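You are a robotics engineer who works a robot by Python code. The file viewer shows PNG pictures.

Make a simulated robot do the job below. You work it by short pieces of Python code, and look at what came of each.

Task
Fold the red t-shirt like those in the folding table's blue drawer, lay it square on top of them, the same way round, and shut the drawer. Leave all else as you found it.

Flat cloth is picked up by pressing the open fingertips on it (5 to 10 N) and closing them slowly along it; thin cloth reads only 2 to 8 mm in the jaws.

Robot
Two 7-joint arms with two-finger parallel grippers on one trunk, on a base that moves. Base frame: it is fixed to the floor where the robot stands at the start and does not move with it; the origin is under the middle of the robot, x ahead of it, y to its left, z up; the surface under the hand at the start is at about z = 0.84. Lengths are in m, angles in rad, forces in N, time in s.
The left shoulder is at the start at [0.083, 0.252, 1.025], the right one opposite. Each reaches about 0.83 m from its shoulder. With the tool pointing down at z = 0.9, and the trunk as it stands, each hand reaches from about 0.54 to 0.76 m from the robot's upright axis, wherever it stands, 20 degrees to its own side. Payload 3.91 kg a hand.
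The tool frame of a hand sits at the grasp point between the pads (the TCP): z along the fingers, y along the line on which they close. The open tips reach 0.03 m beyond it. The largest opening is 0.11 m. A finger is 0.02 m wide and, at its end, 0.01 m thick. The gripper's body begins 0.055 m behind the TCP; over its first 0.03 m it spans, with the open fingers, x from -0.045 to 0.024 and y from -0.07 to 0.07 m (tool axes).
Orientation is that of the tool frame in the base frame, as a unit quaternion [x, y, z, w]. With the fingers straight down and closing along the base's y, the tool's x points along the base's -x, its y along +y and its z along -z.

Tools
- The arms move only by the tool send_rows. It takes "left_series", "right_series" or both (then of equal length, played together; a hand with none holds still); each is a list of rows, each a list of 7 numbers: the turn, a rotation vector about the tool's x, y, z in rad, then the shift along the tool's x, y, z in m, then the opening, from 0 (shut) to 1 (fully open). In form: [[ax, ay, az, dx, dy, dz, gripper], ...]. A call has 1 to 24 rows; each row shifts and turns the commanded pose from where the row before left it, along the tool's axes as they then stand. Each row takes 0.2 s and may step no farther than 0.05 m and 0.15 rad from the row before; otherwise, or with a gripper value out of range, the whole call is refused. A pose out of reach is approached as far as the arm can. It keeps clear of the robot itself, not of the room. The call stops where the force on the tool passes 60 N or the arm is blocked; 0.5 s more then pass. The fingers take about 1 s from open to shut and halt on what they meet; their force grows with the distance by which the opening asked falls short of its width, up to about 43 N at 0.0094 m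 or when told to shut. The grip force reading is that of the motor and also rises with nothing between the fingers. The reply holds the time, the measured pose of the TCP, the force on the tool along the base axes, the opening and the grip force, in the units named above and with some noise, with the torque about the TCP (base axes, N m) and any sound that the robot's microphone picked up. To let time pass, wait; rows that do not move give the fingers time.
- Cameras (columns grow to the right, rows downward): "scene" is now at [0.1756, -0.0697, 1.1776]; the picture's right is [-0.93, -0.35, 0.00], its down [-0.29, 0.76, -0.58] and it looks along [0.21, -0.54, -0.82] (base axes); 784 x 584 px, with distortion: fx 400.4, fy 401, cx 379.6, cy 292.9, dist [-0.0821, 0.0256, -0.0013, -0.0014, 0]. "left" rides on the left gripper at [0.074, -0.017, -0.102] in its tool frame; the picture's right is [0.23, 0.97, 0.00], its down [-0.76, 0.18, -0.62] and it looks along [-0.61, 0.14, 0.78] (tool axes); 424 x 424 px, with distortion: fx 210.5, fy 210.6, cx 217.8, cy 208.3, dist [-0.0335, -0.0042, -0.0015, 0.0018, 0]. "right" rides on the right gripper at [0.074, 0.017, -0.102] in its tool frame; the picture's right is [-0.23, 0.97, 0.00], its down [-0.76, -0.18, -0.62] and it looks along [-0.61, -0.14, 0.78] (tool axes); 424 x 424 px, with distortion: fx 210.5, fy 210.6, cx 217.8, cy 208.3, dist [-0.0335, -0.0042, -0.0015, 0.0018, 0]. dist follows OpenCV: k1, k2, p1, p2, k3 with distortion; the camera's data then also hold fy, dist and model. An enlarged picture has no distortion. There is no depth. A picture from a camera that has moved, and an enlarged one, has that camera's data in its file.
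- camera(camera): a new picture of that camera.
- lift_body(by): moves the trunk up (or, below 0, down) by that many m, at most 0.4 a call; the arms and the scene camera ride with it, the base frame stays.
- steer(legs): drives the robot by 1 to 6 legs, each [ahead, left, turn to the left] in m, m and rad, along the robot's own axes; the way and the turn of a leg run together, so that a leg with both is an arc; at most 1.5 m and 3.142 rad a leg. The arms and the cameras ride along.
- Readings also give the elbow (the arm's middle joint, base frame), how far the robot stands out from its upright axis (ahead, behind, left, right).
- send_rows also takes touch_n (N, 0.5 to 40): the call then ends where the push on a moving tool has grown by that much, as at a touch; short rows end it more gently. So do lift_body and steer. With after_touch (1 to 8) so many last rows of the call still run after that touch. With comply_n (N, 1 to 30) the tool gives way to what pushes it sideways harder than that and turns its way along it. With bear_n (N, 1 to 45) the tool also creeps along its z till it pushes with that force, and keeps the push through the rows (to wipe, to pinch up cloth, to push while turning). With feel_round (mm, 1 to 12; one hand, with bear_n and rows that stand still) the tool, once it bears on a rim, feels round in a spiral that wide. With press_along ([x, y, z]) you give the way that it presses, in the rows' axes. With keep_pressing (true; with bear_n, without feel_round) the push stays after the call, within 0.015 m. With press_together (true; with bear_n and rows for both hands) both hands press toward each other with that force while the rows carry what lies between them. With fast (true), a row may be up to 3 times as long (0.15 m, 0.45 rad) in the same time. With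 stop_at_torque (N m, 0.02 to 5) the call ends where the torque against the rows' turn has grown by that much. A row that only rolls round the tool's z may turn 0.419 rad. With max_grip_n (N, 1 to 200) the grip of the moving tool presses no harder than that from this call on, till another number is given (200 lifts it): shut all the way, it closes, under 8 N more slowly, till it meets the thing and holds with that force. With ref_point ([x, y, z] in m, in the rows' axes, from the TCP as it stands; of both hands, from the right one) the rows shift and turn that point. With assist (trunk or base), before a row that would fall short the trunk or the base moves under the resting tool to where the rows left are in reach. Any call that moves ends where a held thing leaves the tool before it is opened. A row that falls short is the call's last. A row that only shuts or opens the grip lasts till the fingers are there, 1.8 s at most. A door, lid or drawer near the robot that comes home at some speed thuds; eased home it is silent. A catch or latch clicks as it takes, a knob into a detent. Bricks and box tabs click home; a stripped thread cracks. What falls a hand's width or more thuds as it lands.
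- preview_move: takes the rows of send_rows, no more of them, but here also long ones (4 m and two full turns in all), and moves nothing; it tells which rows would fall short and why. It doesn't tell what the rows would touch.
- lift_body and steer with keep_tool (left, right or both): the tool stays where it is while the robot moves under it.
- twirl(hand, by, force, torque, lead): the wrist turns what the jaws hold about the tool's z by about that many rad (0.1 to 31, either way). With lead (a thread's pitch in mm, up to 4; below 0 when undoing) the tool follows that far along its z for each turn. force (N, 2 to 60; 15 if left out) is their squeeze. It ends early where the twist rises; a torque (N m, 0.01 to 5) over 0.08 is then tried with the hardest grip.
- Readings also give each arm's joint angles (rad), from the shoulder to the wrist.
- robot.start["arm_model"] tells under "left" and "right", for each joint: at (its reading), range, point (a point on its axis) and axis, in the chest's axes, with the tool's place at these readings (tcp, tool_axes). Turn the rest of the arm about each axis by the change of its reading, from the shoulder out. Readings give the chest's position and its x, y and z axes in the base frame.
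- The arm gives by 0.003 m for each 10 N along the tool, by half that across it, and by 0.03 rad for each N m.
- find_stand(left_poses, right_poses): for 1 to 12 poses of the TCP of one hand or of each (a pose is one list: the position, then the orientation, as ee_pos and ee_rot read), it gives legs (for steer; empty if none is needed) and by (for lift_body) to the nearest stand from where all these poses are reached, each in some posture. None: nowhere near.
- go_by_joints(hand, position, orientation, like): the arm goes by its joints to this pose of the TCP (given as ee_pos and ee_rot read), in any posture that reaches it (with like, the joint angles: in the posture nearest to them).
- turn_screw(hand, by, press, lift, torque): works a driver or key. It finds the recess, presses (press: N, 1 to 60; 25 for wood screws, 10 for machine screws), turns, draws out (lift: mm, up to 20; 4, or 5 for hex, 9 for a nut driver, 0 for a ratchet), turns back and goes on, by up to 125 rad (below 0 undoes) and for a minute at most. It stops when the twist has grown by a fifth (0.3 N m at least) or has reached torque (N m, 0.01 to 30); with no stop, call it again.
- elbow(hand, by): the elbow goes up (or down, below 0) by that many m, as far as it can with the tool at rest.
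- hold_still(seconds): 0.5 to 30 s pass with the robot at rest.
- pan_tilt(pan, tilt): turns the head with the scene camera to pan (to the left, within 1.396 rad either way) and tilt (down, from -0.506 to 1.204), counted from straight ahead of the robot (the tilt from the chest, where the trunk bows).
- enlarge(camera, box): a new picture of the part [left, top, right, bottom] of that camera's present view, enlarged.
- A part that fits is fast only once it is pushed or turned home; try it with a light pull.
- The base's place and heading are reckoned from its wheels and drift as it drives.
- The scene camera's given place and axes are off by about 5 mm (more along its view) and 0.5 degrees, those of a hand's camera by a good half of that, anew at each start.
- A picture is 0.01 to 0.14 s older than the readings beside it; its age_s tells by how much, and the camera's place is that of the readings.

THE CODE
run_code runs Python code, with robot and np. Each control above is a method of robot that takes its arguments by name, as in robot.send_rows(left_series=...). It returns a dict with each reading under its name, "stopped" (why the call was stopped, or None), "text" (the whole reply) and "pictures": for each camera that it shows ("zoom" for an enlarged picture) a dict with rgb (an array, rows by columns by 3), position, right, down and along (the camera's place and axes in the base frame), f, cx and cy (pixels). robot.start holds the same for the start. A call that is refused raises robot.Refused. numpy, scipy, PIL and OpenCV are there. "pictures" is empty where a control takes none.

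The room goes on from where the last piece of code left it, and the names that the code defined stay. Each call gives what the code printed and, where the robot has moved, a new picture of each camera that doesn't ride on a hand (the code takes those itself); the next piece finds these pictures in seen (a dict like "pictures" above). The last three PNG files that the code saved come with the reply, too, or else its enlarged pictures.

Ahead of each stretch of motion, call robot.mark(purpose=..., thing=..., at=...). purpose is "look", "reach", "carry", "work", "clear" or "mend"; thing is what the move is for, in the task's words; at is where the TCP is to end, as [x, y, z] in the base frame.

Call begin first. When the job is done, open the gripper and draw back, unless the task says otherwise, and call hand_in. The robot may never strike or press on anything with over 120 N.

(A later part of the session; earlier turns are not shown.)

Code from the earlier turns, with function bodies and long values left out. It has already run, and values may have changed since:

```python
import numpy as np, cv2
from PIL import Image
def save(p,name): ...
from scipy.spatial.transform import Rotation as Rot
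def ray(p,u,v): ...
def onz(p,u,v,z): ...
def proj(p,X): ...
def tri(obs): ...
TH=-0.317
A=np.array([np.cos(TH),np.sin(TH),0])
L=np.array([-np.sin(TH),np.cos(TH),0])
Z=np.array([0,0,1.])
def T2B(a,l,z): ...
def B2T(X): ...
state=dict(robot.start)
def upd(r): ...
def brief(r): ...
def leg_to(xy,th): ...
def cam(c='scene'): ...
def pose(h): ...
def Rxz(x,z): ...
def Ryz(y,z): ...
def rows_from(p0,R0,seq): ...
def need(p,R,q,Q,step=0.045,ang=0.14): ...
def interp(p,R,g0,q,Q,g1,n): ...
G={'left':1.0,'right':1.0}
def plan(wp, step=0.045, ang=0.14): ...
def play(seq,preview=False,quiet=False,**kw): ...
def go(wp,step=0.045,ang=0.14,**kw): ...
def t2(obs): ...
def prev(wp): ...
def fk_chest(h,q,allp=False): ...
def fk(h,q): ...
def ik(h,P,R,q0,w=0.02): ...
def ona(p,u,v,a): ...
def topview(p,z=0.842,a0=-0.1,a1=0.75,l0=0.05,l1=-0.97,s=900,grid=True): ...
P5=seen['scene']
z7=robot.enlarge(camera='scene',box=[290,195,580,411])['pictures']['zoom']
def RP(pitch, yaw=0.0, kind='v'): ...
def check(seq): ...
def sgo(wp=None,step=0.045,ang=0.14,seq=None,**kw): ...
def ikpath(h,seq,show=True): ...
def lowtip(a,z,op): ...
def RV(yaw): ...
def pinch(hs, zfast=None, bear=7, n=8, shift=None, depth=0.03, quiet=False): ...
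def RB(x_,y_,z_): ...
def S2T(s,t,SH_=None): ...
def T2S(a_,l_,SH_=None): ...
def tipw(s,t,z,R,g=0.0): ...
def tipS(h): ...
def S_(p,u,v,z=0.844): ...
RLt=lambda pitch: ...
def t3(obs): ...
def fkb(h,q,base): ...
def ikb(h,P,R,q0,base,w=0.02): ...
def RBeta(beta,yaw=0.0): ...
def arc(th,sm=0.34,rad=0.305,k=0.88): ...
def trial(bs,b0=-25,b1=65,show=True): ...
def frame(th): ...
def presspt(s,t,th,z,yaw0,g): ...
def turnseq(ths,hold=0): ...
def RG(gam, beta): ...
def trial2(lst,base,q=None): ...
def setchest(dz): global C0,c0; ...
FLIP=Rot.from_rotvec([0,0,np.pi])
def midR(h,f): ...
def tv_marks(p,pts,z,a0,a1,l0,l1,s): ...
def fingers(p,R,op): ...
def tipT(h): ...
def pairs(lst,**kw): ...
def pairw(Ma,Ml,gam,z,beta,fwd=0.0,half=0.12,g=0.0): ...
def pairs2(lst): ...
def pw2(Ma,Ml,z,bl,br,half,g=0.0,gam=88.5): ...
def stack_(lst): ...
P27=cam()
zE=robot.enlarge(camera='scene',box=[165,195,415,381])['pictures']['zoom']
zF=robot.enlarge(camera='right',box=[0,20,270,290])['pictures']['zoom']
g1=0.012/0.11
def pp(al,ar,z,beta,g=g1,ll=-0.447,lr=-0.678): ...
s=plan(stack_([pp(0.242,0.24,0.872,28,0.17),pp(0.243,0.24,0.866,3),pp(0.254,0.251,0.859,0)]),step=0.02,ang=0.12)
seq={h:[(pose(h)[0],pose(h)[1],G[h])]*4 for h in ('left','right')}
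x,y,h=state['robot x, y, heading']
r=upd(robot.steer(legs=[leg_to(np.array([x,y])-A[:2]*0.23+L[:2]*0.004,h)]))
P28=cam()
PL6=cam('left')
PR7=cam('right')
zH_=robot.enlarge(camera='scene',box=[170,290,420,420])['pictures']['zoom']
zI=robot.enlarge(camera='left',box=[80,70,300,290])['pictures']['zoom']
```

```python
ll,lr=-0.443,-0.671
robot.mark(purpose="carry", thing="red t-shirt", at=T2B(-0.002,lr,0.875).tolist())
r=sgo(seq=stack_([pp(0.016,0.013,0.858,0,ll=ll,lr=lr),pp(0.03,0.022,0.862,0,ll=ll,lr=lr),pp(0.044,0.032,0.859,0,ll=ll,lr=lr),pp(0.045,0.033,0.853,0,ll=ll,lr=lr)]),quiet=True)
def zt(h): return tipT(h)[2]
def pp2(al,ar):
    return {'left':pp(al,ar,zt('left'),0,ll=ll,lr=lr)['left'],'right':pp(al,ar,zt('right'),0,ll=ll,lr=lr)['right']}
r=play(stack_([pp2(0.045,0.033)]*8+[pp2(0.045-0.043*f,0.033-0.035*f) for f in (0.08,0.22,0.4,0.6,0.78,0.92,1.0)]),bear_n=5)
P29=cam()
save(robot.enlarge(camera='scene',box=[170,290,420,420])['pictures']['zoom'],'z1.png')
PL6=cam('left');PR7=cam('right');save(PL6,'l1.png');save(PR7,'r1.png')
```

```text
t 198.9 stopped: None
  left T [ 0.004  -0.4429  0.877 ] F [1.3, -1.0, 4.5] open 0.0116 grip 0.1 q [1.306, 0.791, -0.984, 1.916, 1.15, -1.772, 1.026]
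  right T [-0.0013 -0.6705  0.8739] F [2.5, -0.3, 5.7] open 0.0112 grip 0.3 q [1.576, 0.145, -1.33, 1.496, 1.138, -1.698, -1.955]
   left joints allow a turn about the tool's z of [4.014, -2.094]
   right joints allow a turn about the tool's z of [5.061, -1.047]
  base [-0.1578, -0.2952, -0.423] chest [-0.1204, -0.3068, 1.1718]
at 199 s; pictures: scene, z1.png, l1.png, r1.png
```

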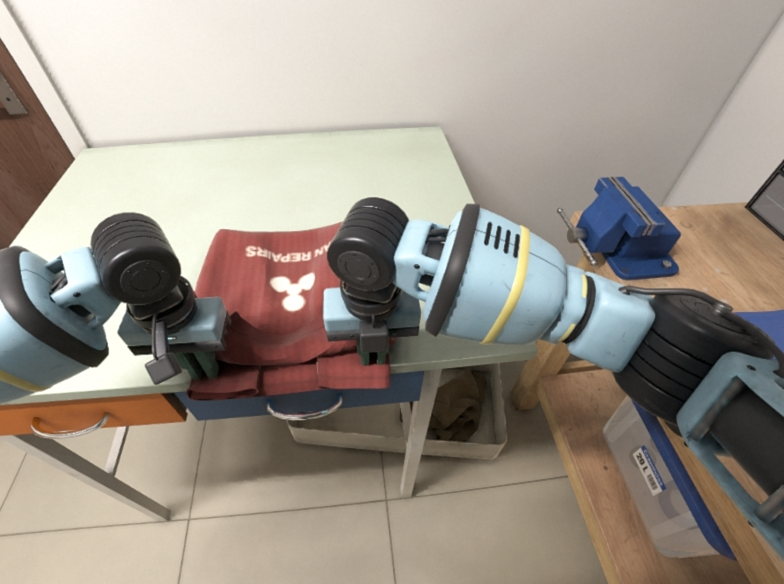

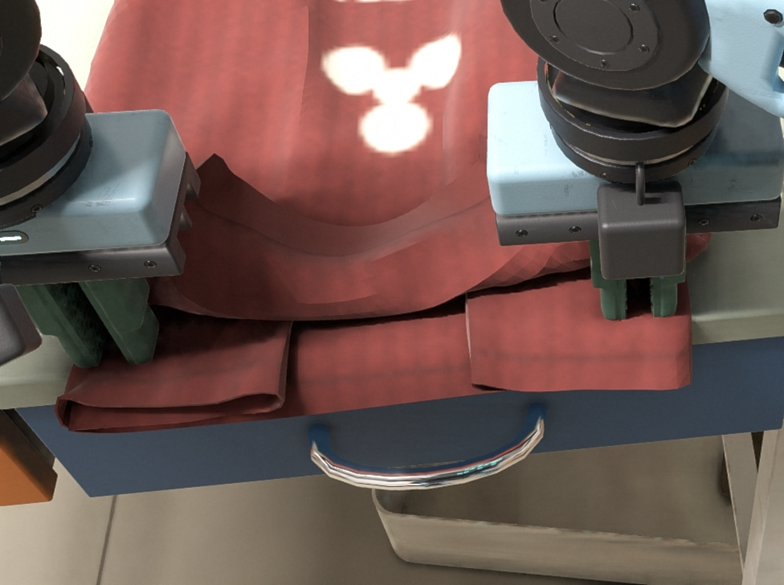

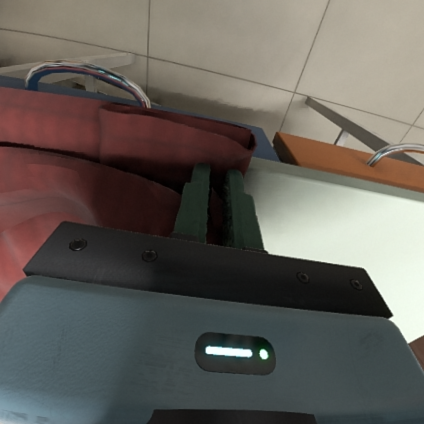

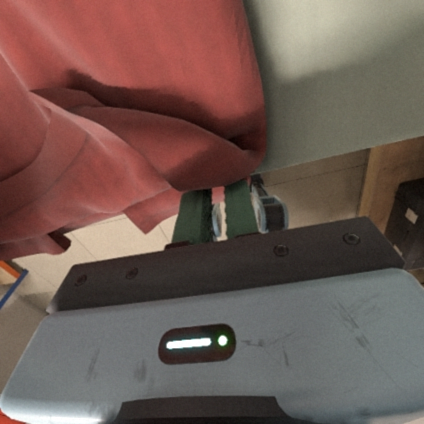

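```python
robot.mark(purpose="mend", thing="red t-shirt's collar", at=T2B(0.10,-0.65,0.95).tolist())
r=sgo(stack_([pp(-0.002,-0.008,0.87,0,ll=ll,lr=lr),pp(0.0,0.0,0.92,0,g=0.05,ll=ll-0.004,lr=lr+0.004),pp(0.05,0.05,0.94,4,g=0.0,ll=-0.455,lr=-0.66),pp(0.115,0.115,0.935,8,g=0.0,ll=-0.46,lr=-0.655)]),step=0.03)
P30=cam()
zJ=robot.enlarge(camera='scene',box=[170,240,420,427])['pictures']['zoom'];save(zJ,'z1.png')
PL7=cam('left');PR8=cam('right');save(PL7,'l1.png');save(PR8,'r1.png')
```

```text
t 201.5 stopped: None
  left T [ 0.1102 -0.4606  0.9619] F [0.0, -0.2, -0.1] open 0.0 grip 33.6 q [1.667, 0.672, -1.131, 1.597, 1.215, -1.724, 0.897]
  right T [ 0.1105 -0.6564  0.9621] F [0.4, 0.0, -0.3] open 0.0 grip 33.4 q [1.838, -0.037, -1.335, 1.033, 1.206, -1.616, -2.196]
   left joints allow a turn about the tool's z of [3.84, -2.269]
   right joints allow a turn about the tool's z of [5.585, -0.698]
  base [-0.1577, -0.2952, -0.423] chest [-0.12, -0.3069, 1.1717]
at 202 s; pictures: scene, z1.png, l1.png, r1.png
```

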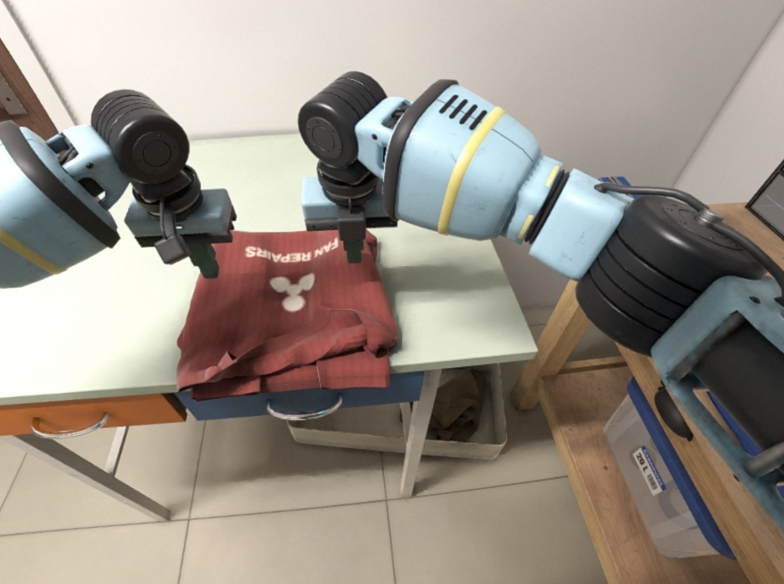

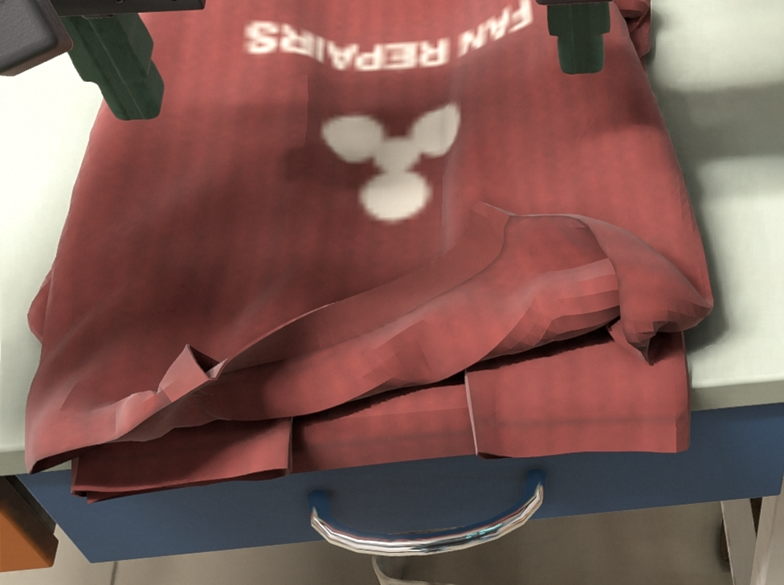

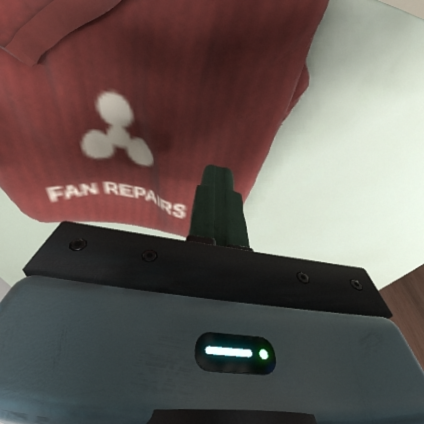

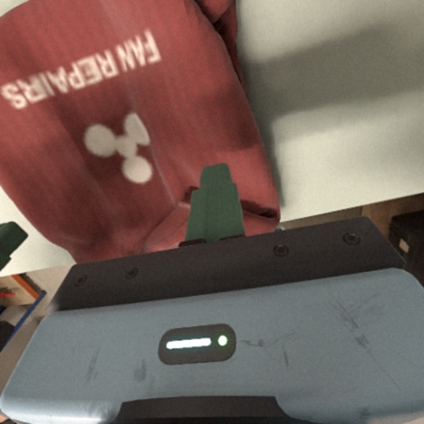

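```python
zK=robot.enlarge(camera='left',box=[0,0,170,170])['pictures']['zoom'];save(zK,'z1.png')
zL=robot.enlarge(camera='right',box=[110,130,310,330])['pictures']['zoom'];save(zL,'z2.png')
zM=robot.enlarge(camera='scene',box=[290,280,410,370])['pictures']['zoom'];save(zM,'z3.png')
print('tip',t2([(zJ,483,205),(PL7,38,63)]))
print('logo low',t2([(zJ,395,196),(PL7,114,108),(PR8,138,171)]))
print('text S',t2([(zJ,258,38),(PL7,181,211),(PR8,14,97)]),'text F',t2([(zJ,520,12),(PL7,55,192),(PR8,152,45)]))
print('left tip',t2([(zJ,190,345),(P30,229,351)]))
```

```text
tip (array([ 0.0817, -0.6075,  0.8759]), array([-0.4,  0.9, -0.3,  0.5]))
logo low (array([ 0.1119, -0.5612,  0.8559]), array([ 0.2, -3.3, -0.1, -2.9, -0.7, -0.8]))
text S (array([ 0.2112, -0.4885,  0.8786]), array([ 2.7,  0.5, -0.5, -2.7, -6. , -1.4])) text F (array([ 0.2067, -0.6294,  0.8878]), array([-2.2,  1. , -1.4, -0.8, -0.7, -2.1]))
left tip (array([-0.3015, -0.6525,  1.334 ]), array([ 1.8, -0.9, -0.6,  0.3]))
at 202 s; pictures: z1.png, z2.png, z3.png
```

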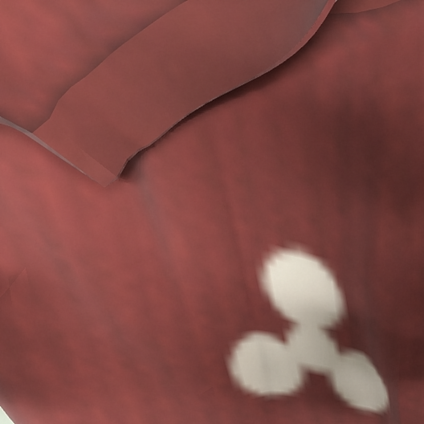

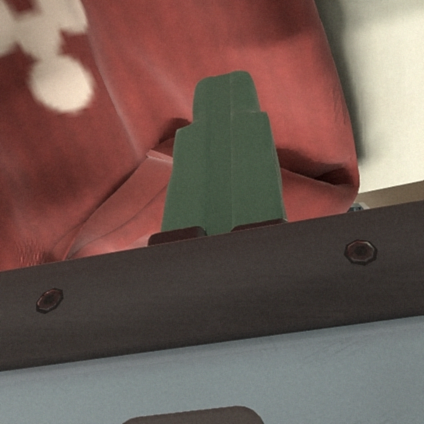

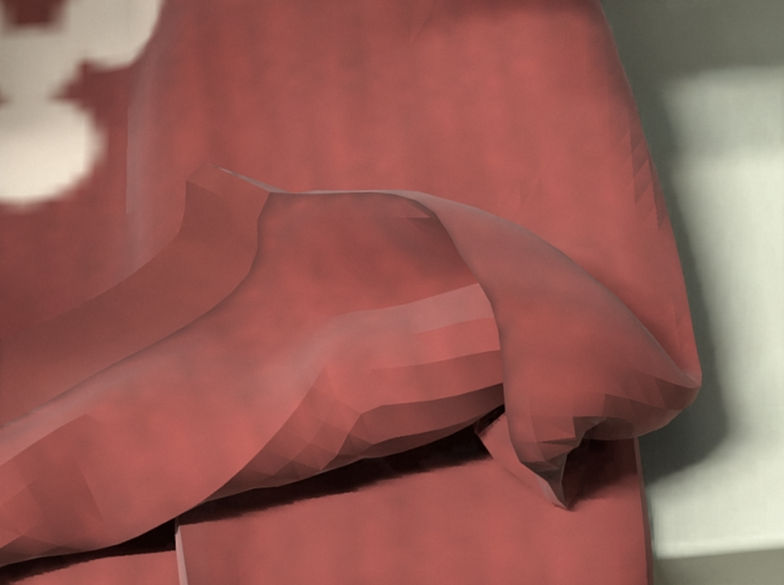

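```python
print(B2T(onz(zJ,190,345,0.88)),B2T(onz(zM,420,192,0.882)),B2T(onz(zM,700,382,0.865)))
def pq(aL,zL_,aR,zR,beta=0,gl=0.0,gr=0.25):
    return {'left':pp(aL,aR,zL_,beta,g=gl,ll=-0.468,lr=-0.638)['left'],'right':pp(aL,aR,zR,beta,g=gr,ll=-0.468,lr=-0.638)['right']}
s=plan(stack_([pq(0.09,0.905,0.108,0.895,0),pq(0.07,0.885,0.104,0.868,-4),pq(0.055,0.876,0.08,0.861,-4),pq(0.03,0.872,0.045,0.863,-2),pq(0.0,0.868,0.005,0.865,0),pq(-0.03,0.862,-0.03,0.861,4)]),step=0.014,ang=0.06)
robot.mark(purpose="mend", thing="red t-shirt's collar", at=s['right'][-1][0].tolist())
r=sgo(seq=s)
save(robot.enlarge(camera='scene',box=[170,260,420,447])['pictures']['zoom'],'z1.png')
save(cam('left'),'l1.png');save(cam('right'),'r1.png')
```

```text
[ 0.0126 -0.4795  0.88  ] [ 0.0659 -0.6543  0.882 ] [ 0.0198 -0.712   0.865 ]
t 205.4 stopped: None
  left T [-0.0323 -0.4668  0.8916] F [-0.3, -0.4, 0.3] open 0.0 grip 33.5 q [1.436, 0.843, -1.175, 2.108, 1.169, -1.695, 1.237]
  right T [-0.0323 -0.6367  0.8902] F [0.4, 0.0, -0.2] open 0.0271 grip 0.1 q [1.641, 0.105, -1.415, 1.614, 1.152, -1.684, -1.77]
   left joints allow a turn about the tool's z of [4.363, -1.92]
   right joints allow a turn about the tool's z of [4.887, -1.222]
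  base [-0.1578, -0.2952, -0.423] chest [-0.1195, -0.3067, 1.1708]
at 206 s; pictures: scene, z1.png, l1.png, r1.png
```

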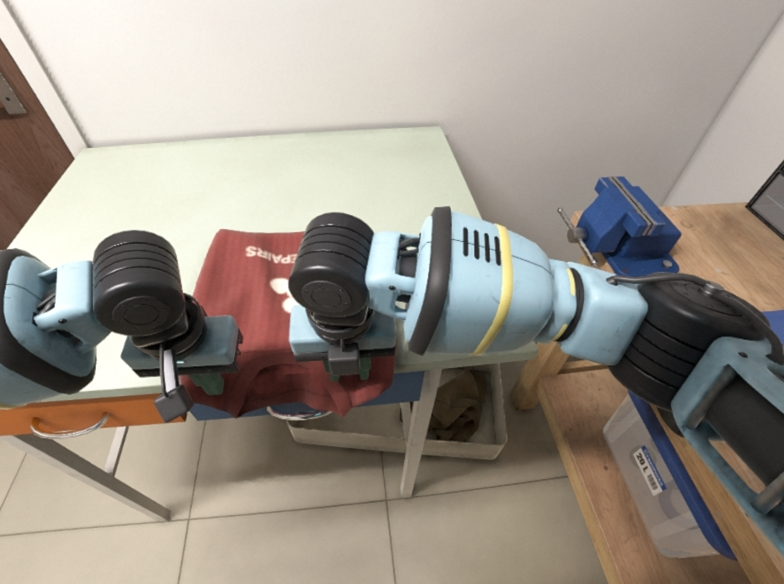

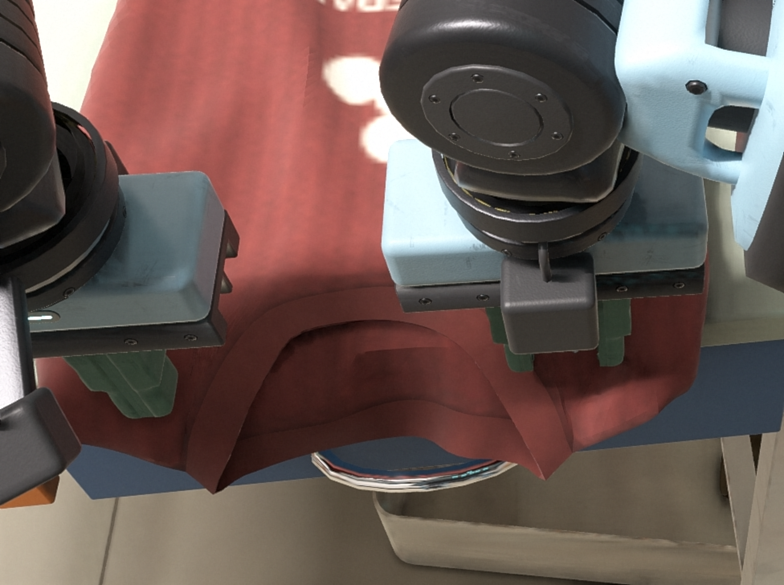

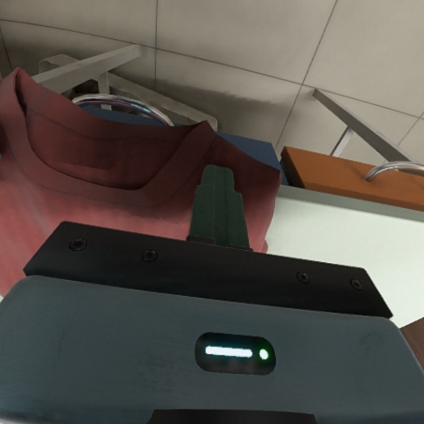

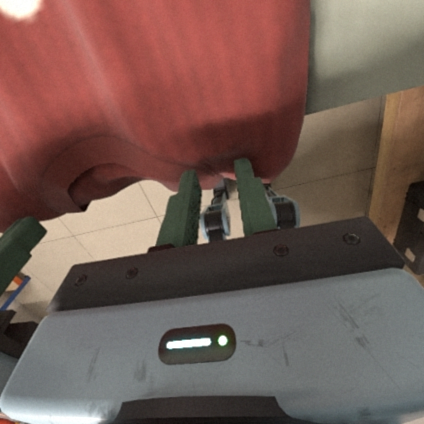

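```python
x,y,h=state['robot x, y, heading'];Rz=Rot.from_rotvec([0,0,h]).as_matrix()
C0=Rz.T@np.array(state['chest axes']).T;c0=Rz.T@(np.array(state['chest position'])-[x,y,0]);print(c0,np.arcsin(C0[0,2]))
def tipP(a,l,z,R,g=0.0): return (T2B(a,l,z)-R.apply([0,0,0.03]),R,g)
def run(h,lst,base,q):
    q=np.array(q,float)
    for P,R,_ in lst:
        q,e1,e2=ikb(h,P,R,q,base);pts=B2T(fkb(h,q,base)[2]);print('  ',B2T(P).round(3),q.round(2),'e=%.3f/%.2f'%(e1,e2),'elbow',pts[3].round(2))
for dz in (0.135,0.03):
  if dz<0.1: setchest(dz)
  for base in [(-0.80,-0.50,0)]:
    print(dz,base)
    run('right',[(T2B(-0.04-d,-0.563,0.76),RP(14),0) for d in (0,0.12,0.24,0.33,0.425)],base,[1.6,0.3,-1.5,1.4,0,-0.8,0])
    run('right',[tipP(-0.008,-0.67,0.845,RP(15)),tipP(-0.15,-0.67,0.87,RP(25)),tipP(-0.27,-0.67,0.77,RP(50))],base,[1.6,0.3,-1.5,1.4,0,-0.8,0])
    run('left',[tipP(-0.008,-0.445,0.845,RP(15,0,'w')),tipP(-0.15,-0.445,0.87,RP(25,0,'w')),tipP(-0.27,-0.445,0.77,RP(50,0,'w'))],base,[1.6,0.3,-1.5,1.4,0,-0.8,0])
```

```text
[0.0396 0.0052 1.1708] 0.42221412587452223
0.135 (-0.8, -0.5, 0)
   [-0.04  -0.563  0.76 ] [ 1.42 -0.19 -1.83  0.19 -0.55 -0.51  0.75] e=0.011/0.02 elbow [-0.48 -0.65  0.98]
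   [-0.16  -0.563  0.76 ] [ 1.41  0.21 -1.84  1.18 -0.43 -1.1   0.48] e=0.000/0.00 elbow [-0.47 -0.79  0.97]
   [-0.28  -0.563  0.76 ] [ 1.32  0.34 -1.89  1.61 -0.51 -1.44  0.42] e=0.000/0.00 elbow [-0.49 -0.83  0.95]
   [-0.37  -0.563  0.76 ] [ 1.23  0.37 -1.96  1.81 -0.62 -1.66  0.39] e=0.000/0.00 elbow [-0.52 -0.84  0.93]
   [-0.465 -0.563  0.76 ] [ 1.11  0.35 -2.06  1.94 -0.76 -1.88  0.35] e=0.000/0.00 elbow [-0.55 -0.84  0.91]
   [-0.037 -0.67   0.853] [ 1.5   0.35 -1.5   1.02 -0.34 -0.68  0.2 ] e=0.000/0.00 elbow [-0.46 -0.83  1.01]
   [-0.177 -0.67   0.883] [ 1.52  0.68 -1.57  1.79 -0.04 -1.11  0.01] e=0.000/0.00 elbow [-0.49 -0.93  1.04]
   [-0.289 -0.67   0.793] [ 1.45  0.73 -1.64  1.96  0.31 -1.22 -0.06] e=0.000/0.00 elbow [-0.51 -0.95  1.02]
   [-0.037 -0.445  0.853] [ 1.53  0.03 -1.57  0.76 -0.3  -0.75  0.22] e=0.000/0.00 elbow [-0.44 -0.26  1.01]
   [-0.177 -0.445  0.883] [ 1.54  0.34 -1.59  1.62 -0.03 -1.28  0.03] e=0.000/0.00 elbow [-0.45 -0.16  1.02]
   [-0.289 -0.445  0.793] [ 1.43  0.38 -1.6   1.79  0.3  -1.41 -0.02] e=0.000/0.00 elbow [-0.47 -0.15  0.99]
0.03 (-0.8, -0.5, 0)
   [-0.04  -0.563  0.76 ] [ 1.65  0.15 -1.52  1.   -0.31 -0.86  0.16] e=0.000/0.00 elbow [-0.43 -0.77  0.9 ]
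   [-0.16  -0.563  0.76 ] [ 1.54  0.36 -1.55  1.58 -0.36 -1.24  0.11] e=0.000/0.00 elbow [-0.46 -0.84  0.88]
   [-0.28  -0.563  0.76 ] [ 1.42  0.44 -1.63  1.95 -0.49 -1.55  0.07] e=0.000/0.00 elbow [-0.49 -0.87  0.85]
   [-0.37  -0.563  0.76 ] [ 1.32  0.44 -1.73  2.15 -0.65 -1.77  0.03] e=0.000/0.00 elbow [-0.51 -0.87  0.82]
   [-0.465 -0.563  0.76 ] [ 1.19  0.39 -1.87  2.28 -0.88 -1.98 -0.04] e=0.000/0.00 elbow [-0.55 -0.85  0.79]
   [-0.037 -0.67   0.853] [ 1.76  0.49 -1.45  1.37 -0.07 -0.87 -0.07] e=0.000/0.00 elbow [-0.44 -0.89  0.95]
   [-0.177 -0.67   0.883] [ 1.8   0.73 -1.45  2.01  0.18 -1.29 -0.14] e=0.000/0.00 elbow [-0.47 -0.95  0.97]
   [-0.289 -0.67   0.793] [ 1.71  0.79 -1.5   2.2   0.5  -1.46 -0.12] e=0.000/0.00 elbow [-0.49 -0.97  0.95]
   [-0.037 -0.445  0.853] [ 1.78  0.22 -1.47  1.21 -0.09 -0.98 -0.05] e=0.000/0.00 elbow [-0.41 -0.21  0.94]
   [-0.177 -0.445  0.883] [ 1.79  0.41 -1.45  1.85  0.14 -1.46 -0.13] e=0.000/0.00 elbow [-0.42 -0.15  0.95]
   [-0.289 -0.445  0.793] [ 1.66  0.43 -1.44  2.04  0.44 -1.65 -0.09] e=0.000/0.00 elbow [-0.44 -0.14  0.91]
at 206 s; pictures: none, as the robot has not moved
```

```python
robot.mark(purpose="clear", thing="red t-shirt", at=T2B(-0.05,-0.64,0.93).tolist())
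r=sgo({h:[(pose(h)[0]+Z*0.035-A*0.012,pose(h)[1],0.2)] for h in('left','right')},quiet=True)
robot.mark(purpose="reach", thing="blue drawer's handle", at=T2B(-0.04,-0.563,0.76).tolist())
r=upd(robot.steer(legs=[leg_to(T2B(-0.77,-0.52,0),TH)]));brief(r)
RHd=RP(15);zHd=RHd.apply([0,0,1])
preH=T2B(-0.026,-0.565,0.757)-zHd*0.14
wl=tipP(-0.17,-0.33,0.93,RP(30,0,'w'),0.6)
wp={'left':[wl],'right':[(preH,RHd,0.3)]}
s=plan(wp);print(len(s['left']),check(s));ikpath('left',s['left'][2::4]);ikpath('right',s['right'][2::4])
P31=cam()
```

```text
t 209.5 stopped: None
  left T [-0.349  -0.3029  0.9259] F [-0.4, -0.5, 0.0] open 0.0221 grip 0.1 q [1.501, 0.85, -1.159, 2.169, 1.248, -1.759, 1.292]
  right T [-0.3319 -0.4723  0.9255] F [0.1, -0.1, -0.2] open 0.0221 grip 0.0 q [1.679, 0.11, -1.374, 1.682, 1.204, -1.751, -1.721]
  base [-0.3877, -0.085, -0.321] chest [-0.3528, -0.0999, 1.1717]
15 every row is in reach
    [-0.3184 -0.3083  0.9297] [ 1.59  0.78 -1.28  2.15  1.06 -1.8   1.04] 0.0 0.0
    [-0.2776 -0.3155  0.9348] [ 1.69  0.74 -1.45  2.15  0.78 -1.74  0.7 ] 0.0 0.0
    [-0.2368 -0.3228  0.9399] [ 1.76  0.75 -1.62  2.13  0.49 -1.56  0.37] 0.0 0.0
    [-0.196 -0.33   0.945] [ 1.82  0.79 -1.77  2.08  0.22 -1.26  0.08] 0.0 0.0
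    [-0.2978 -0.4908  0.899 ] [ 1.56  0.26 -1.35  1.81  0.93 -1.55 -1.5 ] 0.0 0.0
    [-0.2523 -0.5156  0.8638] [ 1.35  0.38 -1.31  1.86  0.45 -1.3  -1.16] 0.0 0.0
    [-0.2067 -0.5403  0.8285] [ 1.12  0.36 -1.23  1.74 -0.12 -1.09 -0.72] 0.0 0.0
    [-0.1612 -0.565   0.7932] [ 1.01  0.23 -1.18  1.41 -0.69 -1.02 -0.05] 0.0 0.0
at 209 s; pictures: scene
```

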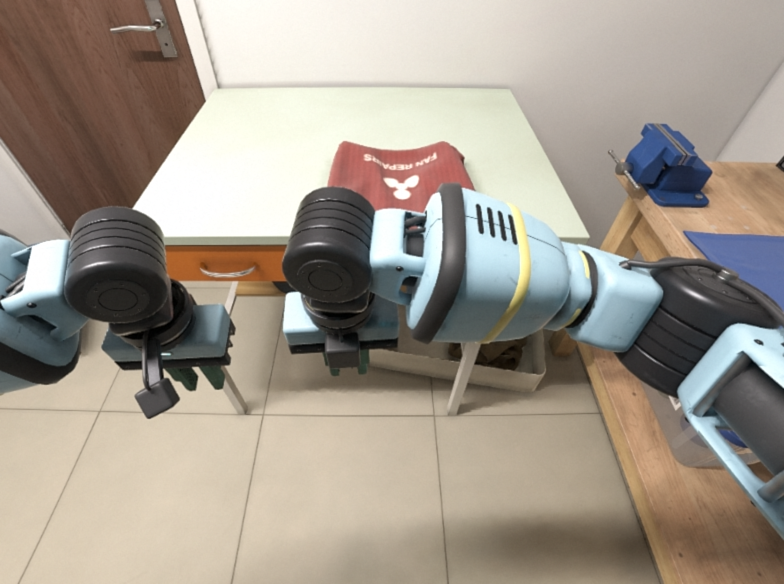

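```python
r=sgo(seq=s)
P32=cam();PR9=cam('right');PL8=cam('left')
zN=robot.enlarge(camera='scene',box=[300,125,520,289])['pictures']['zoom'];save(zN,'z1.png')
zO=robot.enlarge(camera='right',box=[90,20,300,230])['pictures']['zoom'];save(zO,'r1.png');save(PL8,'l1.png')
```

```text
t 212.9 stopped: None
  left T [-0.1955 -0.3303  0.945 ] F [0.2, -0.4, -0.1] open 0.066 grip 0.1 q [1.799, 0.791, -1.742, 2.079, 0.215, -1.269, 0.059]
  right T [-0.1613 -0.5657  0.794 ] F [0.4, 0.3, -0.3] open 0.0314 grip 0.0 q [0.974, 0.215, -1.117, 1.412, -0.717, -0.99, -0.098]
   left joints allow a turn about the tool's z of [3.665, -4.538]
   right joints allow a turn about the tool's z of [2.618, -3.84]
  base [-0.388, -0.0847, -0.321] chest [-0.3522, -0.1001, 1.171]
at 213 s; pictures: scene, z1.png, r1.png, l1.png
```

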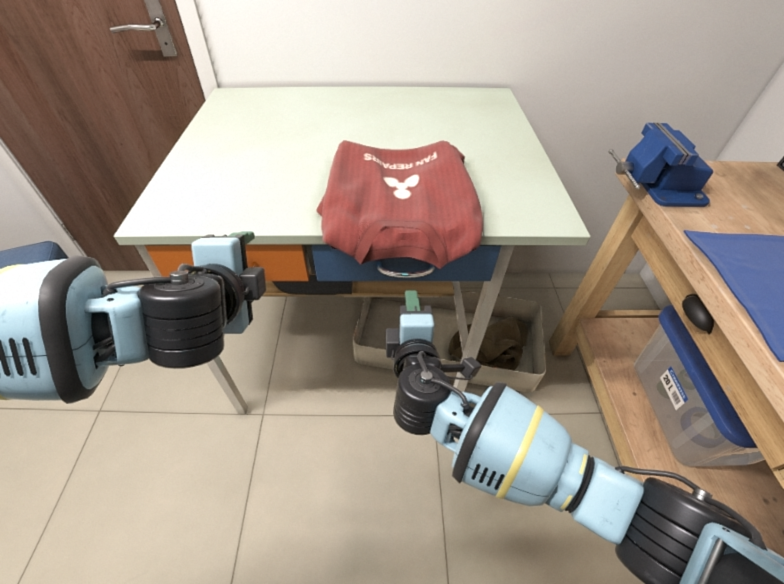

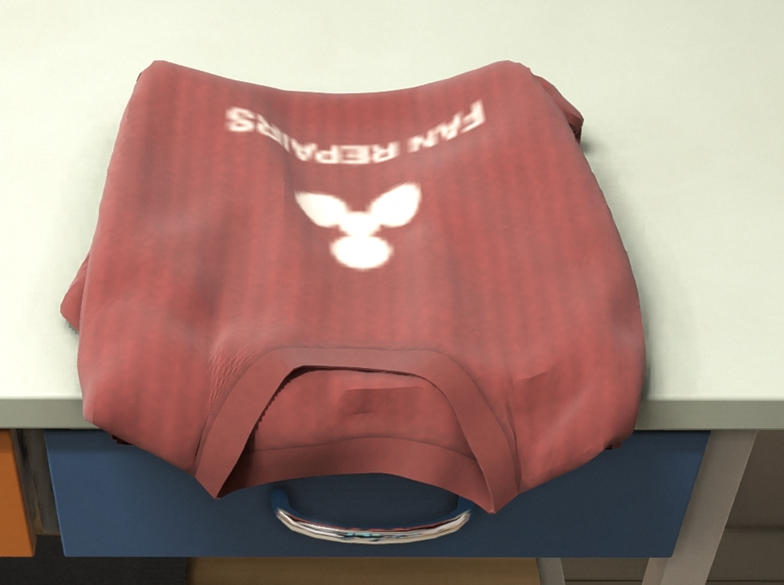

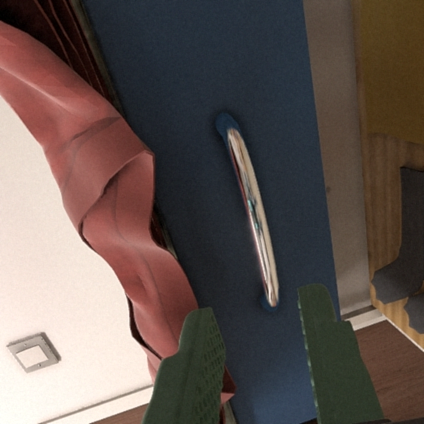

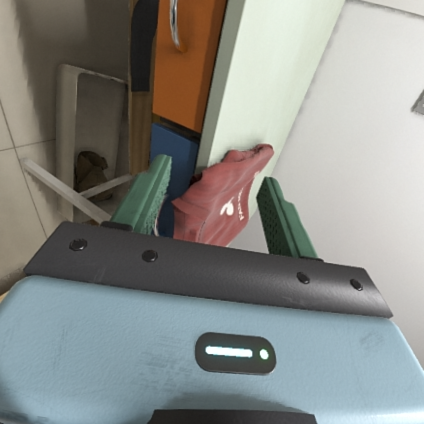

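```python
print('table',[B2T(onz(P32,u,v,0.84))[:2] for u,v in[(114,237),(590,237),(217,87),(510,88)]])
print('roots',t2([(zO,224,123),(zN,466,503)]),t2([(zO,268,300),(zN,280,497)]),'mid',t2([(zO,255,215),(zN,372,537)]))
for a_ in (0.0,0.006): print(a_,B2T(ona(zO,224,123,a_)),B2T(ona(zO,268,300,a_)),B2T(ona(zO,256,215,a_-0.034)))
print('right tip',t2([(zO,154,153),(zN,492,513)]),'left tip',t2([(zO,234,393),(zN,217,498),(PL8,172,202)]))
zP=robot.enlarge(camera='left',box=[155,125,295,265])['pictures']['zoom'];save(zP,'l1.png')
zQ=robot.enlarge(camera='right',box=[40,0,200,160])['pictures']['zoom'];save(zQ,'r1.png')
Image.fromarray(topview(zN,z=0.865,s=1600,a0=-0.1,a1=0.36,l0=-0.35,l1=-0.77)).save('top.png')
```

```text
table [array([-0.0065, -0.0006]), array([-0.0097, -0.9198]), array([ 0.7144, -0.0039]), array([ 0.7016, -0.9265])]
roots (array([-0.0109, -0.6194,  0.7624]), array([-2.6, -4.5, -4. ,  1.4])) (array([-0.0077, -0.5115,  0.7623]), array([-3.6, -3.5, -4.6,  4. ])) mid (array([-0.0311, -0.5694,  0.7587]), array([ 3.7,  4.8,  5. , -2.8]))
0.0 [ 0.     -0.6161  0.7598] [ 0.     -0.5041  0.759 ] [-0.034  -0.5732  0.7601]
0.006 [ 0.006  -0.6156  0.7588] [ 0.006 -0.501  0.758] [-0.028  -0.5715  0.759 ]
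right tip (array([-0.0609, -0.6226,  0.8038]), array([ -6.9, -10.2,  -8.1,   2.4])) left tip (array([-0.0566, -0.4812,  0.8099]), array([-9.5, -1.1,  1. ,  4. , -1.7, -2.2]))
at 213 s; pictures: l1.png, r1.png, top.png
```

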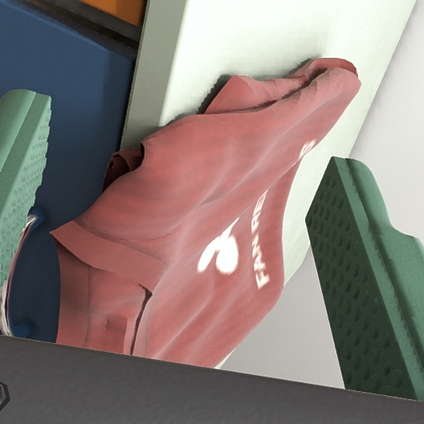

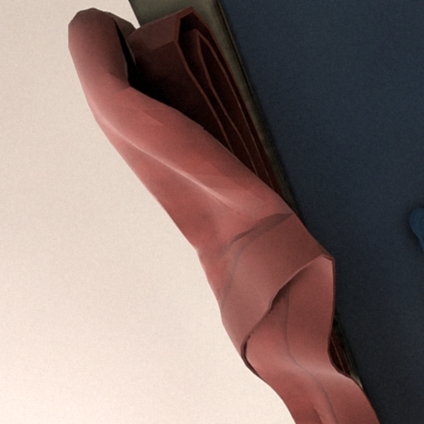

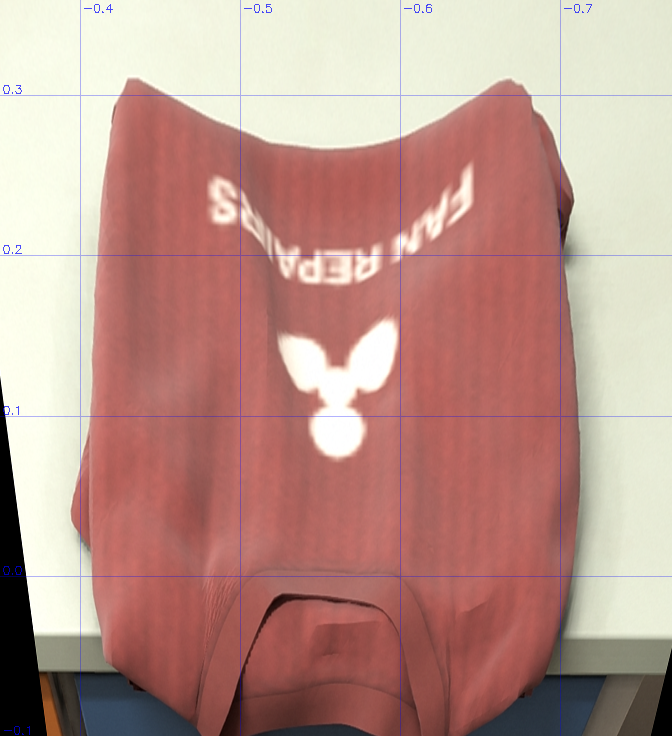

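```python
gp=T2B(-0.047,-0.564,0.7615)
robot.mark(purpose="reach", thing="blue drawer's handle", at=gp.tolist())
r=sgo({'right':[(gp-zHd*0.025,RHd,0.28)]},step=0.03,quiet=True)
r=go({'right':[(gp,RHd,0.28)]},step=0.013,touch_n=6)
save(robot.enlarge(camera='right',box=[120,60,320,260])['pictures']['zoom'],'r1.png')
p,R=pose('right')
pull=[0.006,0.016,0.03,0.048,0.07,0.095,0.125,0.155,0.185,0.215,0.245,0.275,0.305,0.33,0.355,0.375,0.39,0.40]
print(check({'right':[(p-A*d,R,0.0) for d in pull+[0.42]]}))
```

```text
t 215.7 stopped: None
  left T [-0.196  -0.3304  0.9448] F [0.1, -0.5, -0.2] open 0.066 grip 0.1 q [1.794, 0.789, -1.742, 2.077, 0.213, -1.269, 0.063]
  right T [-0.0474 -0.5648  0.7605] F [0.3, 0.4, -0.3] open 0.0314 grip 0.1 q [1.227, -0.072, -1.121, 0.592, -0.911, -0.618, 0.297]
   right joints allow a turn about the tool's z of [2.793, -3.84]
  base [-0.388, -0.0847, -0.321] chest [-0.3526, -0.1002, 1.1719]
every row is in reach
at 216 s; pictures: scene, r1.png
```

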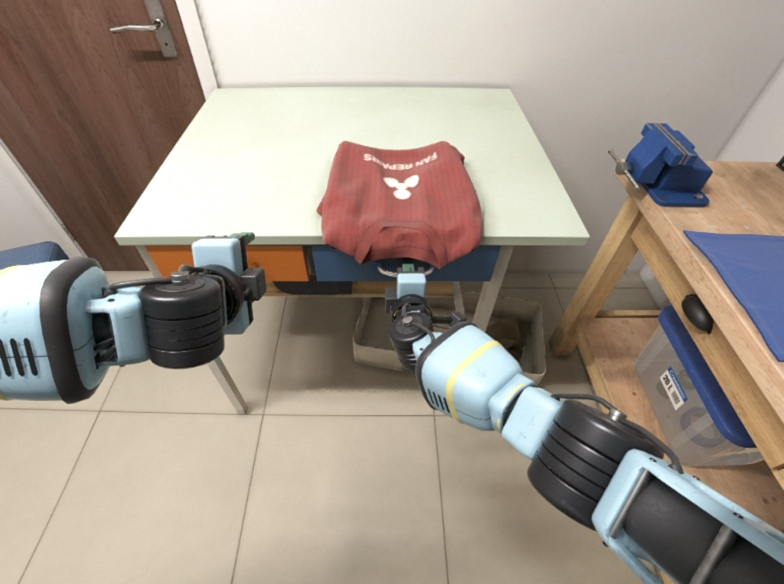

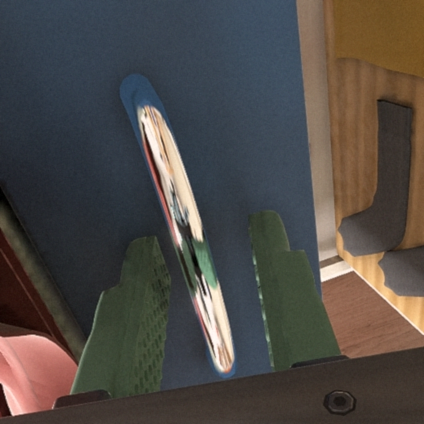

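```python
p,R=pose('right')
robot.mark(purpose="work", thing="blue drawer", at=(p-A*0.423).tolist())
r=play({'right':[(p+Z*0.0015,R,0.0)]})
assert 0.005<r['right_opening']<0.02
p,R=pose('right');H_SHUT=B2T(p)
r=play({'right':[(p-A*d,R,0.0) for d in pull]},comply_n=8)
if not r['stopped']:
    p,R=pose('right')
    r=play({'right':[(p-A*d,R,0.0) for d in (0.008,0.016,0.023,0.03)]},touch_n=10)
H_OPEN2=B2T(pose('right')[0]);print(H_SHUT,H_OPEN2)
P33=cam()
zR=robot.enlarge(camera='scene',box=[270,190,570,414])['pictures']['zoom'];save(zR,'z1.png')
PL9=cam('left');save(PL9,'l1.png')
```

```text
t 216.3 stopped: None
  left T [-0.1959 -0.3303  0.9447] F [0.1, -0.3, -0.4] open 0.066 grip 0.0 q [1.794, 0.789, -1.742, 2.077, 0.213, -1.269, 0.063]
  right T [-0.0467 -0.5645  0.7623] F [1.9, 0.6, 1.1] open 0.0096 grip 43.5 q [1.227, -0.07, -1.117, 0.597, -0.904, -0.62, 0.288]
   right joints allow a turn about the tool's z of [2.793, -3.84]
  base [-0.3879, -0.0848, -0.321] chest [-0.3525, -0.1002, 1.172]
t 220.3 stopped: None
  left T [-0.1957 -0.3305  0.9446] F [0.2, -0.4, -0.2] open 0.066 grip 0.0 q [1.794, 0.791, -1.742, 2.077, 0.213, -1.269, 0.063]
  right T [-0.4438 -0.5654  0.7648] F [6.3, -3.6, 4.2] open 0.0096 grip 42.7 q [0.389, 0.37, -1.278, 1.936, -1.227, -1.309, -0.066]
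   right joints allow a turn about the tool's z of [3.142, -3.316]
  base [-0.388, -0.0848, -0.321] chest [-0.3524, -0.1005, 1.172]
t 222.3 stopped: stopped in row 4 (right hand): the force on the tool changed by as much as was asked; the commanded pose now lies on the row's line, as far along as the tool got
  left T [-0.1958 -0.3303  0.9447] F [0.3, -0.5, 0.0] open 0.066 grip 0.1 q [1.794, 0.791, -1.742, 2.077, 0.213, -1.269, 0.063]
  right T [-0.4659 -0.5653  0.7646] F [3.9, -0.1, 2.4] open 0.0096 grip 42.8 q [0.346, 0.377, -1.299, 1.951, -1.279, -1.328, -0.056]
   right joints allow a turn about the tool's z of [2.269, -3.316]
   stopped in row 4 (right hand) the force on the tool changed by as much as was asked; the commanded pose now lies on the row's line, as far along as the tool got
  base [-0.3881, -0.0847, -0.321] chest [-0.3523, -0.1002, 1.1719]
[-0.0467 -0.5645  0.7623] [-0.4659 -0.5653  0.7646]
at 222 s; pictures: scene, z1.png, l1.png
```

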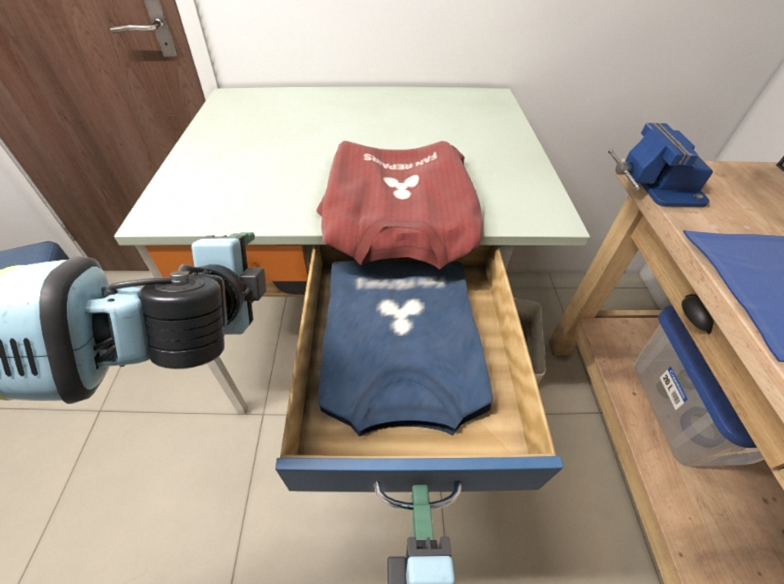

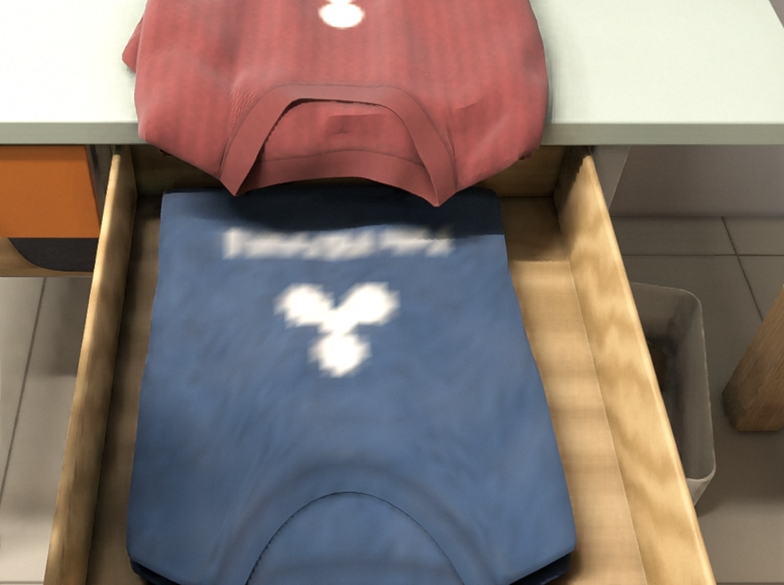

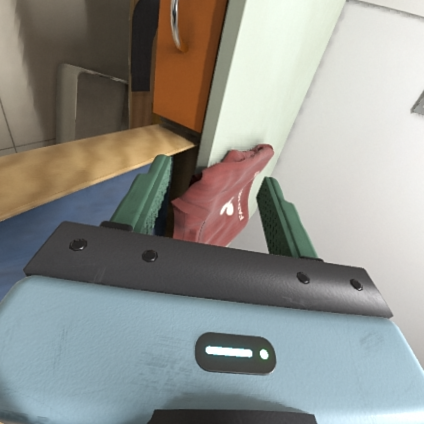

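```python
zS=robot.enlarge(camera='scene',box=[255,240,585,486])['pictures']['zoom'];save(zS,'z1.png')
for n,o in dict(tipL=[(P33,359,431),(z7,258,491)],tipR=[(P33,453,430),(z7,517,452)],corL=[(P33,319,402),(z7,128,433)],corR=[(P33,493,400),(z7,597,373)],neck=[(P33,402,378),(z7,361,357)],farL=[(zR,162,193),(z7,94,128)],farR=[(zR,497,190),(z7,433,100)],logo=[(zR,340,354),(z7,311,241)],dfl=[(P33,278,459),(P5,309,397)],dfr=[(P33,561,457),(P5,600,356)]).items(): print(n,*t2(o))
Image.fromarray(topview(zS,z=0.742,s=1500,a0=-0.44,a1=0.08,l0=-0.34,l1=-0.8)).save('top.png')
```

```text
tipL [-0.3443 -0.4828  0.7415] [-0.1 -0.   0.3  0.1]
tipR [-0.3476 -0.6249  0.7509] [-0.1 -0.   0.3  0.1]
corL [-0.2992 -0.4178  0.7483] [-0.4 -0.2  1.4  0.6]
corR [-0.2979 -0.6939  0.7497] [-0.8 -0.5  2.4  0.9]
neck [-0.2626 -0.5547  0.7533] [ 2.2  1.6 -6.7 -3.2]
farL [ 0.0051 -0.4159  0.755 ] [-1.3 -0.6  1.5  0.7]
farR [ 0.014  -0.6891  0.7488] [-1.  -0.5  1.1  0.5]
logo [-0.1544 -0.5531  0.7527] [-2.2 -1.1  2.4  1. ]
dfl [-0.4097 -0.381   0.8099] [-1.2 -0.6  1.4  0.5]
dfr [-0.4126 -0.7485  0.8159] [-1.  -0.7  1.2  0.4]
at 222 s; pictures: z1.png, top.png
```

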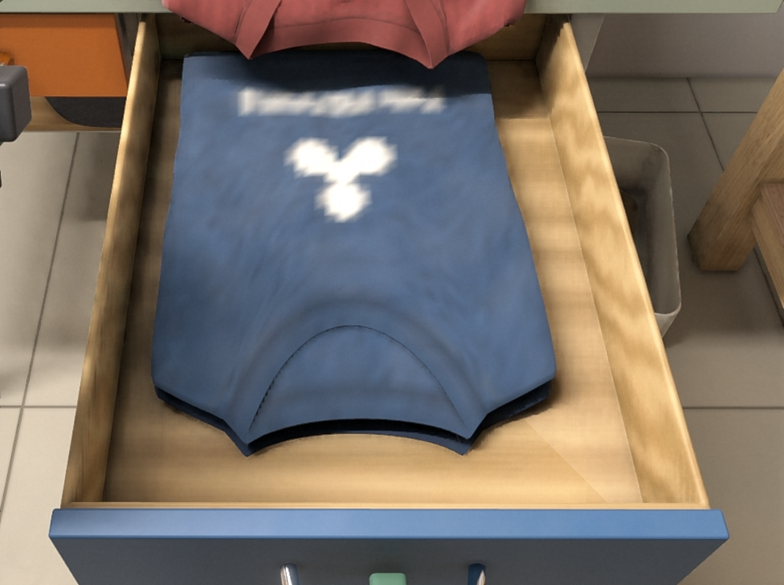

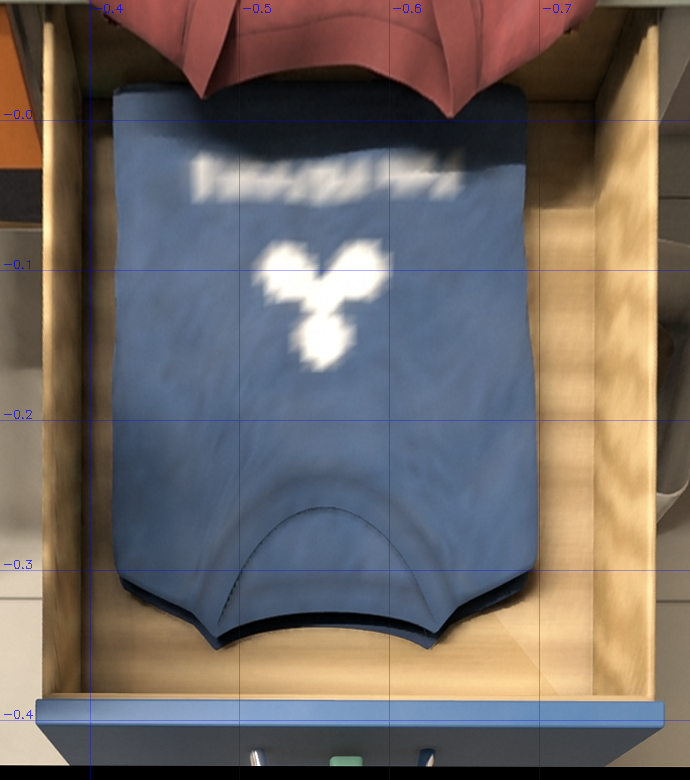

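```python
ps=cam('scene'); pl=cam('left'); pr=cam('right')
save(ps,'s.png'); save(pl,'l.png'); save(pr,'r.png')
print(state.keys())
for h in ('left','right'):
    p,R=pose(h); print(h,B2T(p).round(4),R.as_quat().round(3))
import inspect
```

```text
dict_keys(['stopped', 'text', 'clock', 'left_ee_pos', 'left_ee_rot', 'left_ft_force', 'left_wrist_torque', 'left_opening', 'left_grip_force', 'left_joint angles', 'left_elbow', 'right_ee_pos', 'right_ee_rot', 'right_ft_force', 'right_wrist_torque', 'right_opening', 'right_grip_force', 'right_joint angles', 'right_elbow', 'trunk travel left (down, up)', 'robot x, y, heading', 'stands out', 'chest position', 'chest axes', 'head pan, tilt', 'pictures', 'arm_model', "left joints allow a turn about the tool's z of", "right joints allow a turn about the tool's z of", 'stopped in row 2 (right hand)', 'left_mean force', 'right_mean force', 'stopped in leg 1', 'right hand out of reach, approached as far as the arm can', 'heard', 'stopped in row 2 (left hand)', 'stopped in row 3 (left hand)', 'left_still pressing with', 'right_still pressing with', 'stopped in row 4 (right hand)'])
left [-0.1958 -0.3303  0.9447] [0.7   0.51  0.294 0.405]
right [-0.4659 -0.5653  0.7646] [-0.461  0.645 -0.494  0.358]
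at 222 s; pictures: s.png, l.png, r.png
```

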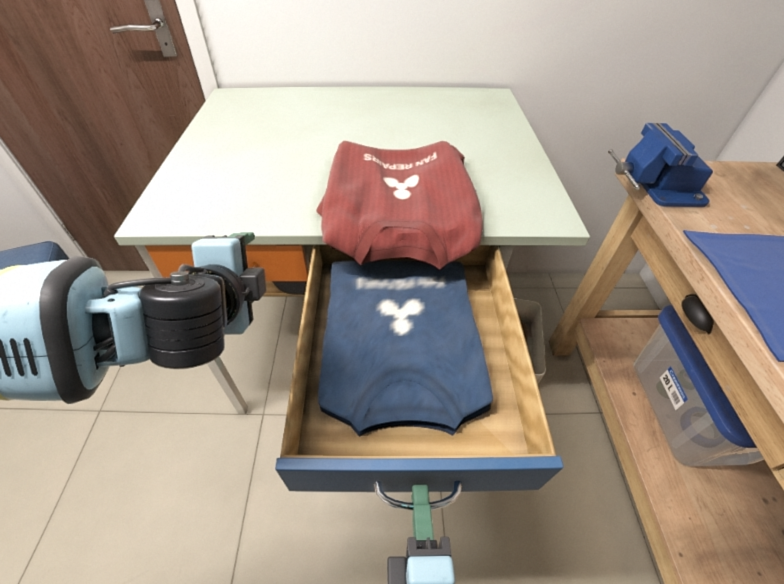

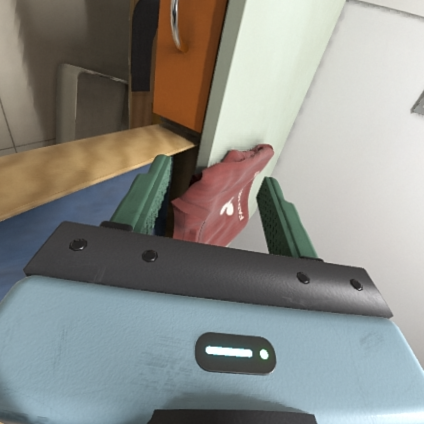

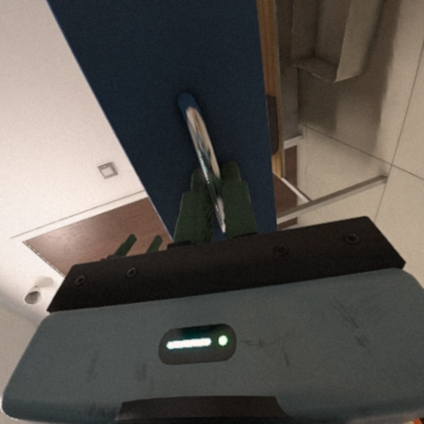

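```python
z=robot.enlarge(camera='scene',box=[290,120,510,300])['pictures']['zoom']; save(z,'z1.png')
z2=robot.enlarge(camera='left',box=[150,120,300,270])['pictures']['zoom']; save(z2,'z2.png')
pR,RR=pose('right')
for d in (0.026,0.035,0.045):
    seq=plan({'right':[(pR,RR,0.3),(pR-d*RR.apply([0,0,1]),RR,0.3)]})
    print(d,check(seq))
print(state['right_elbow'],B2T(np.array(state['right_elbow'])))
```

```text
0.026 every row is in reach
0.035 every row is in reach
0.045 every row is in reach
[-0.4598, -0.4311, 0.8439] [-0.7278 -0.8611  0.8439]
at 222 s; pictures: scene, z1.png, z2.png
```

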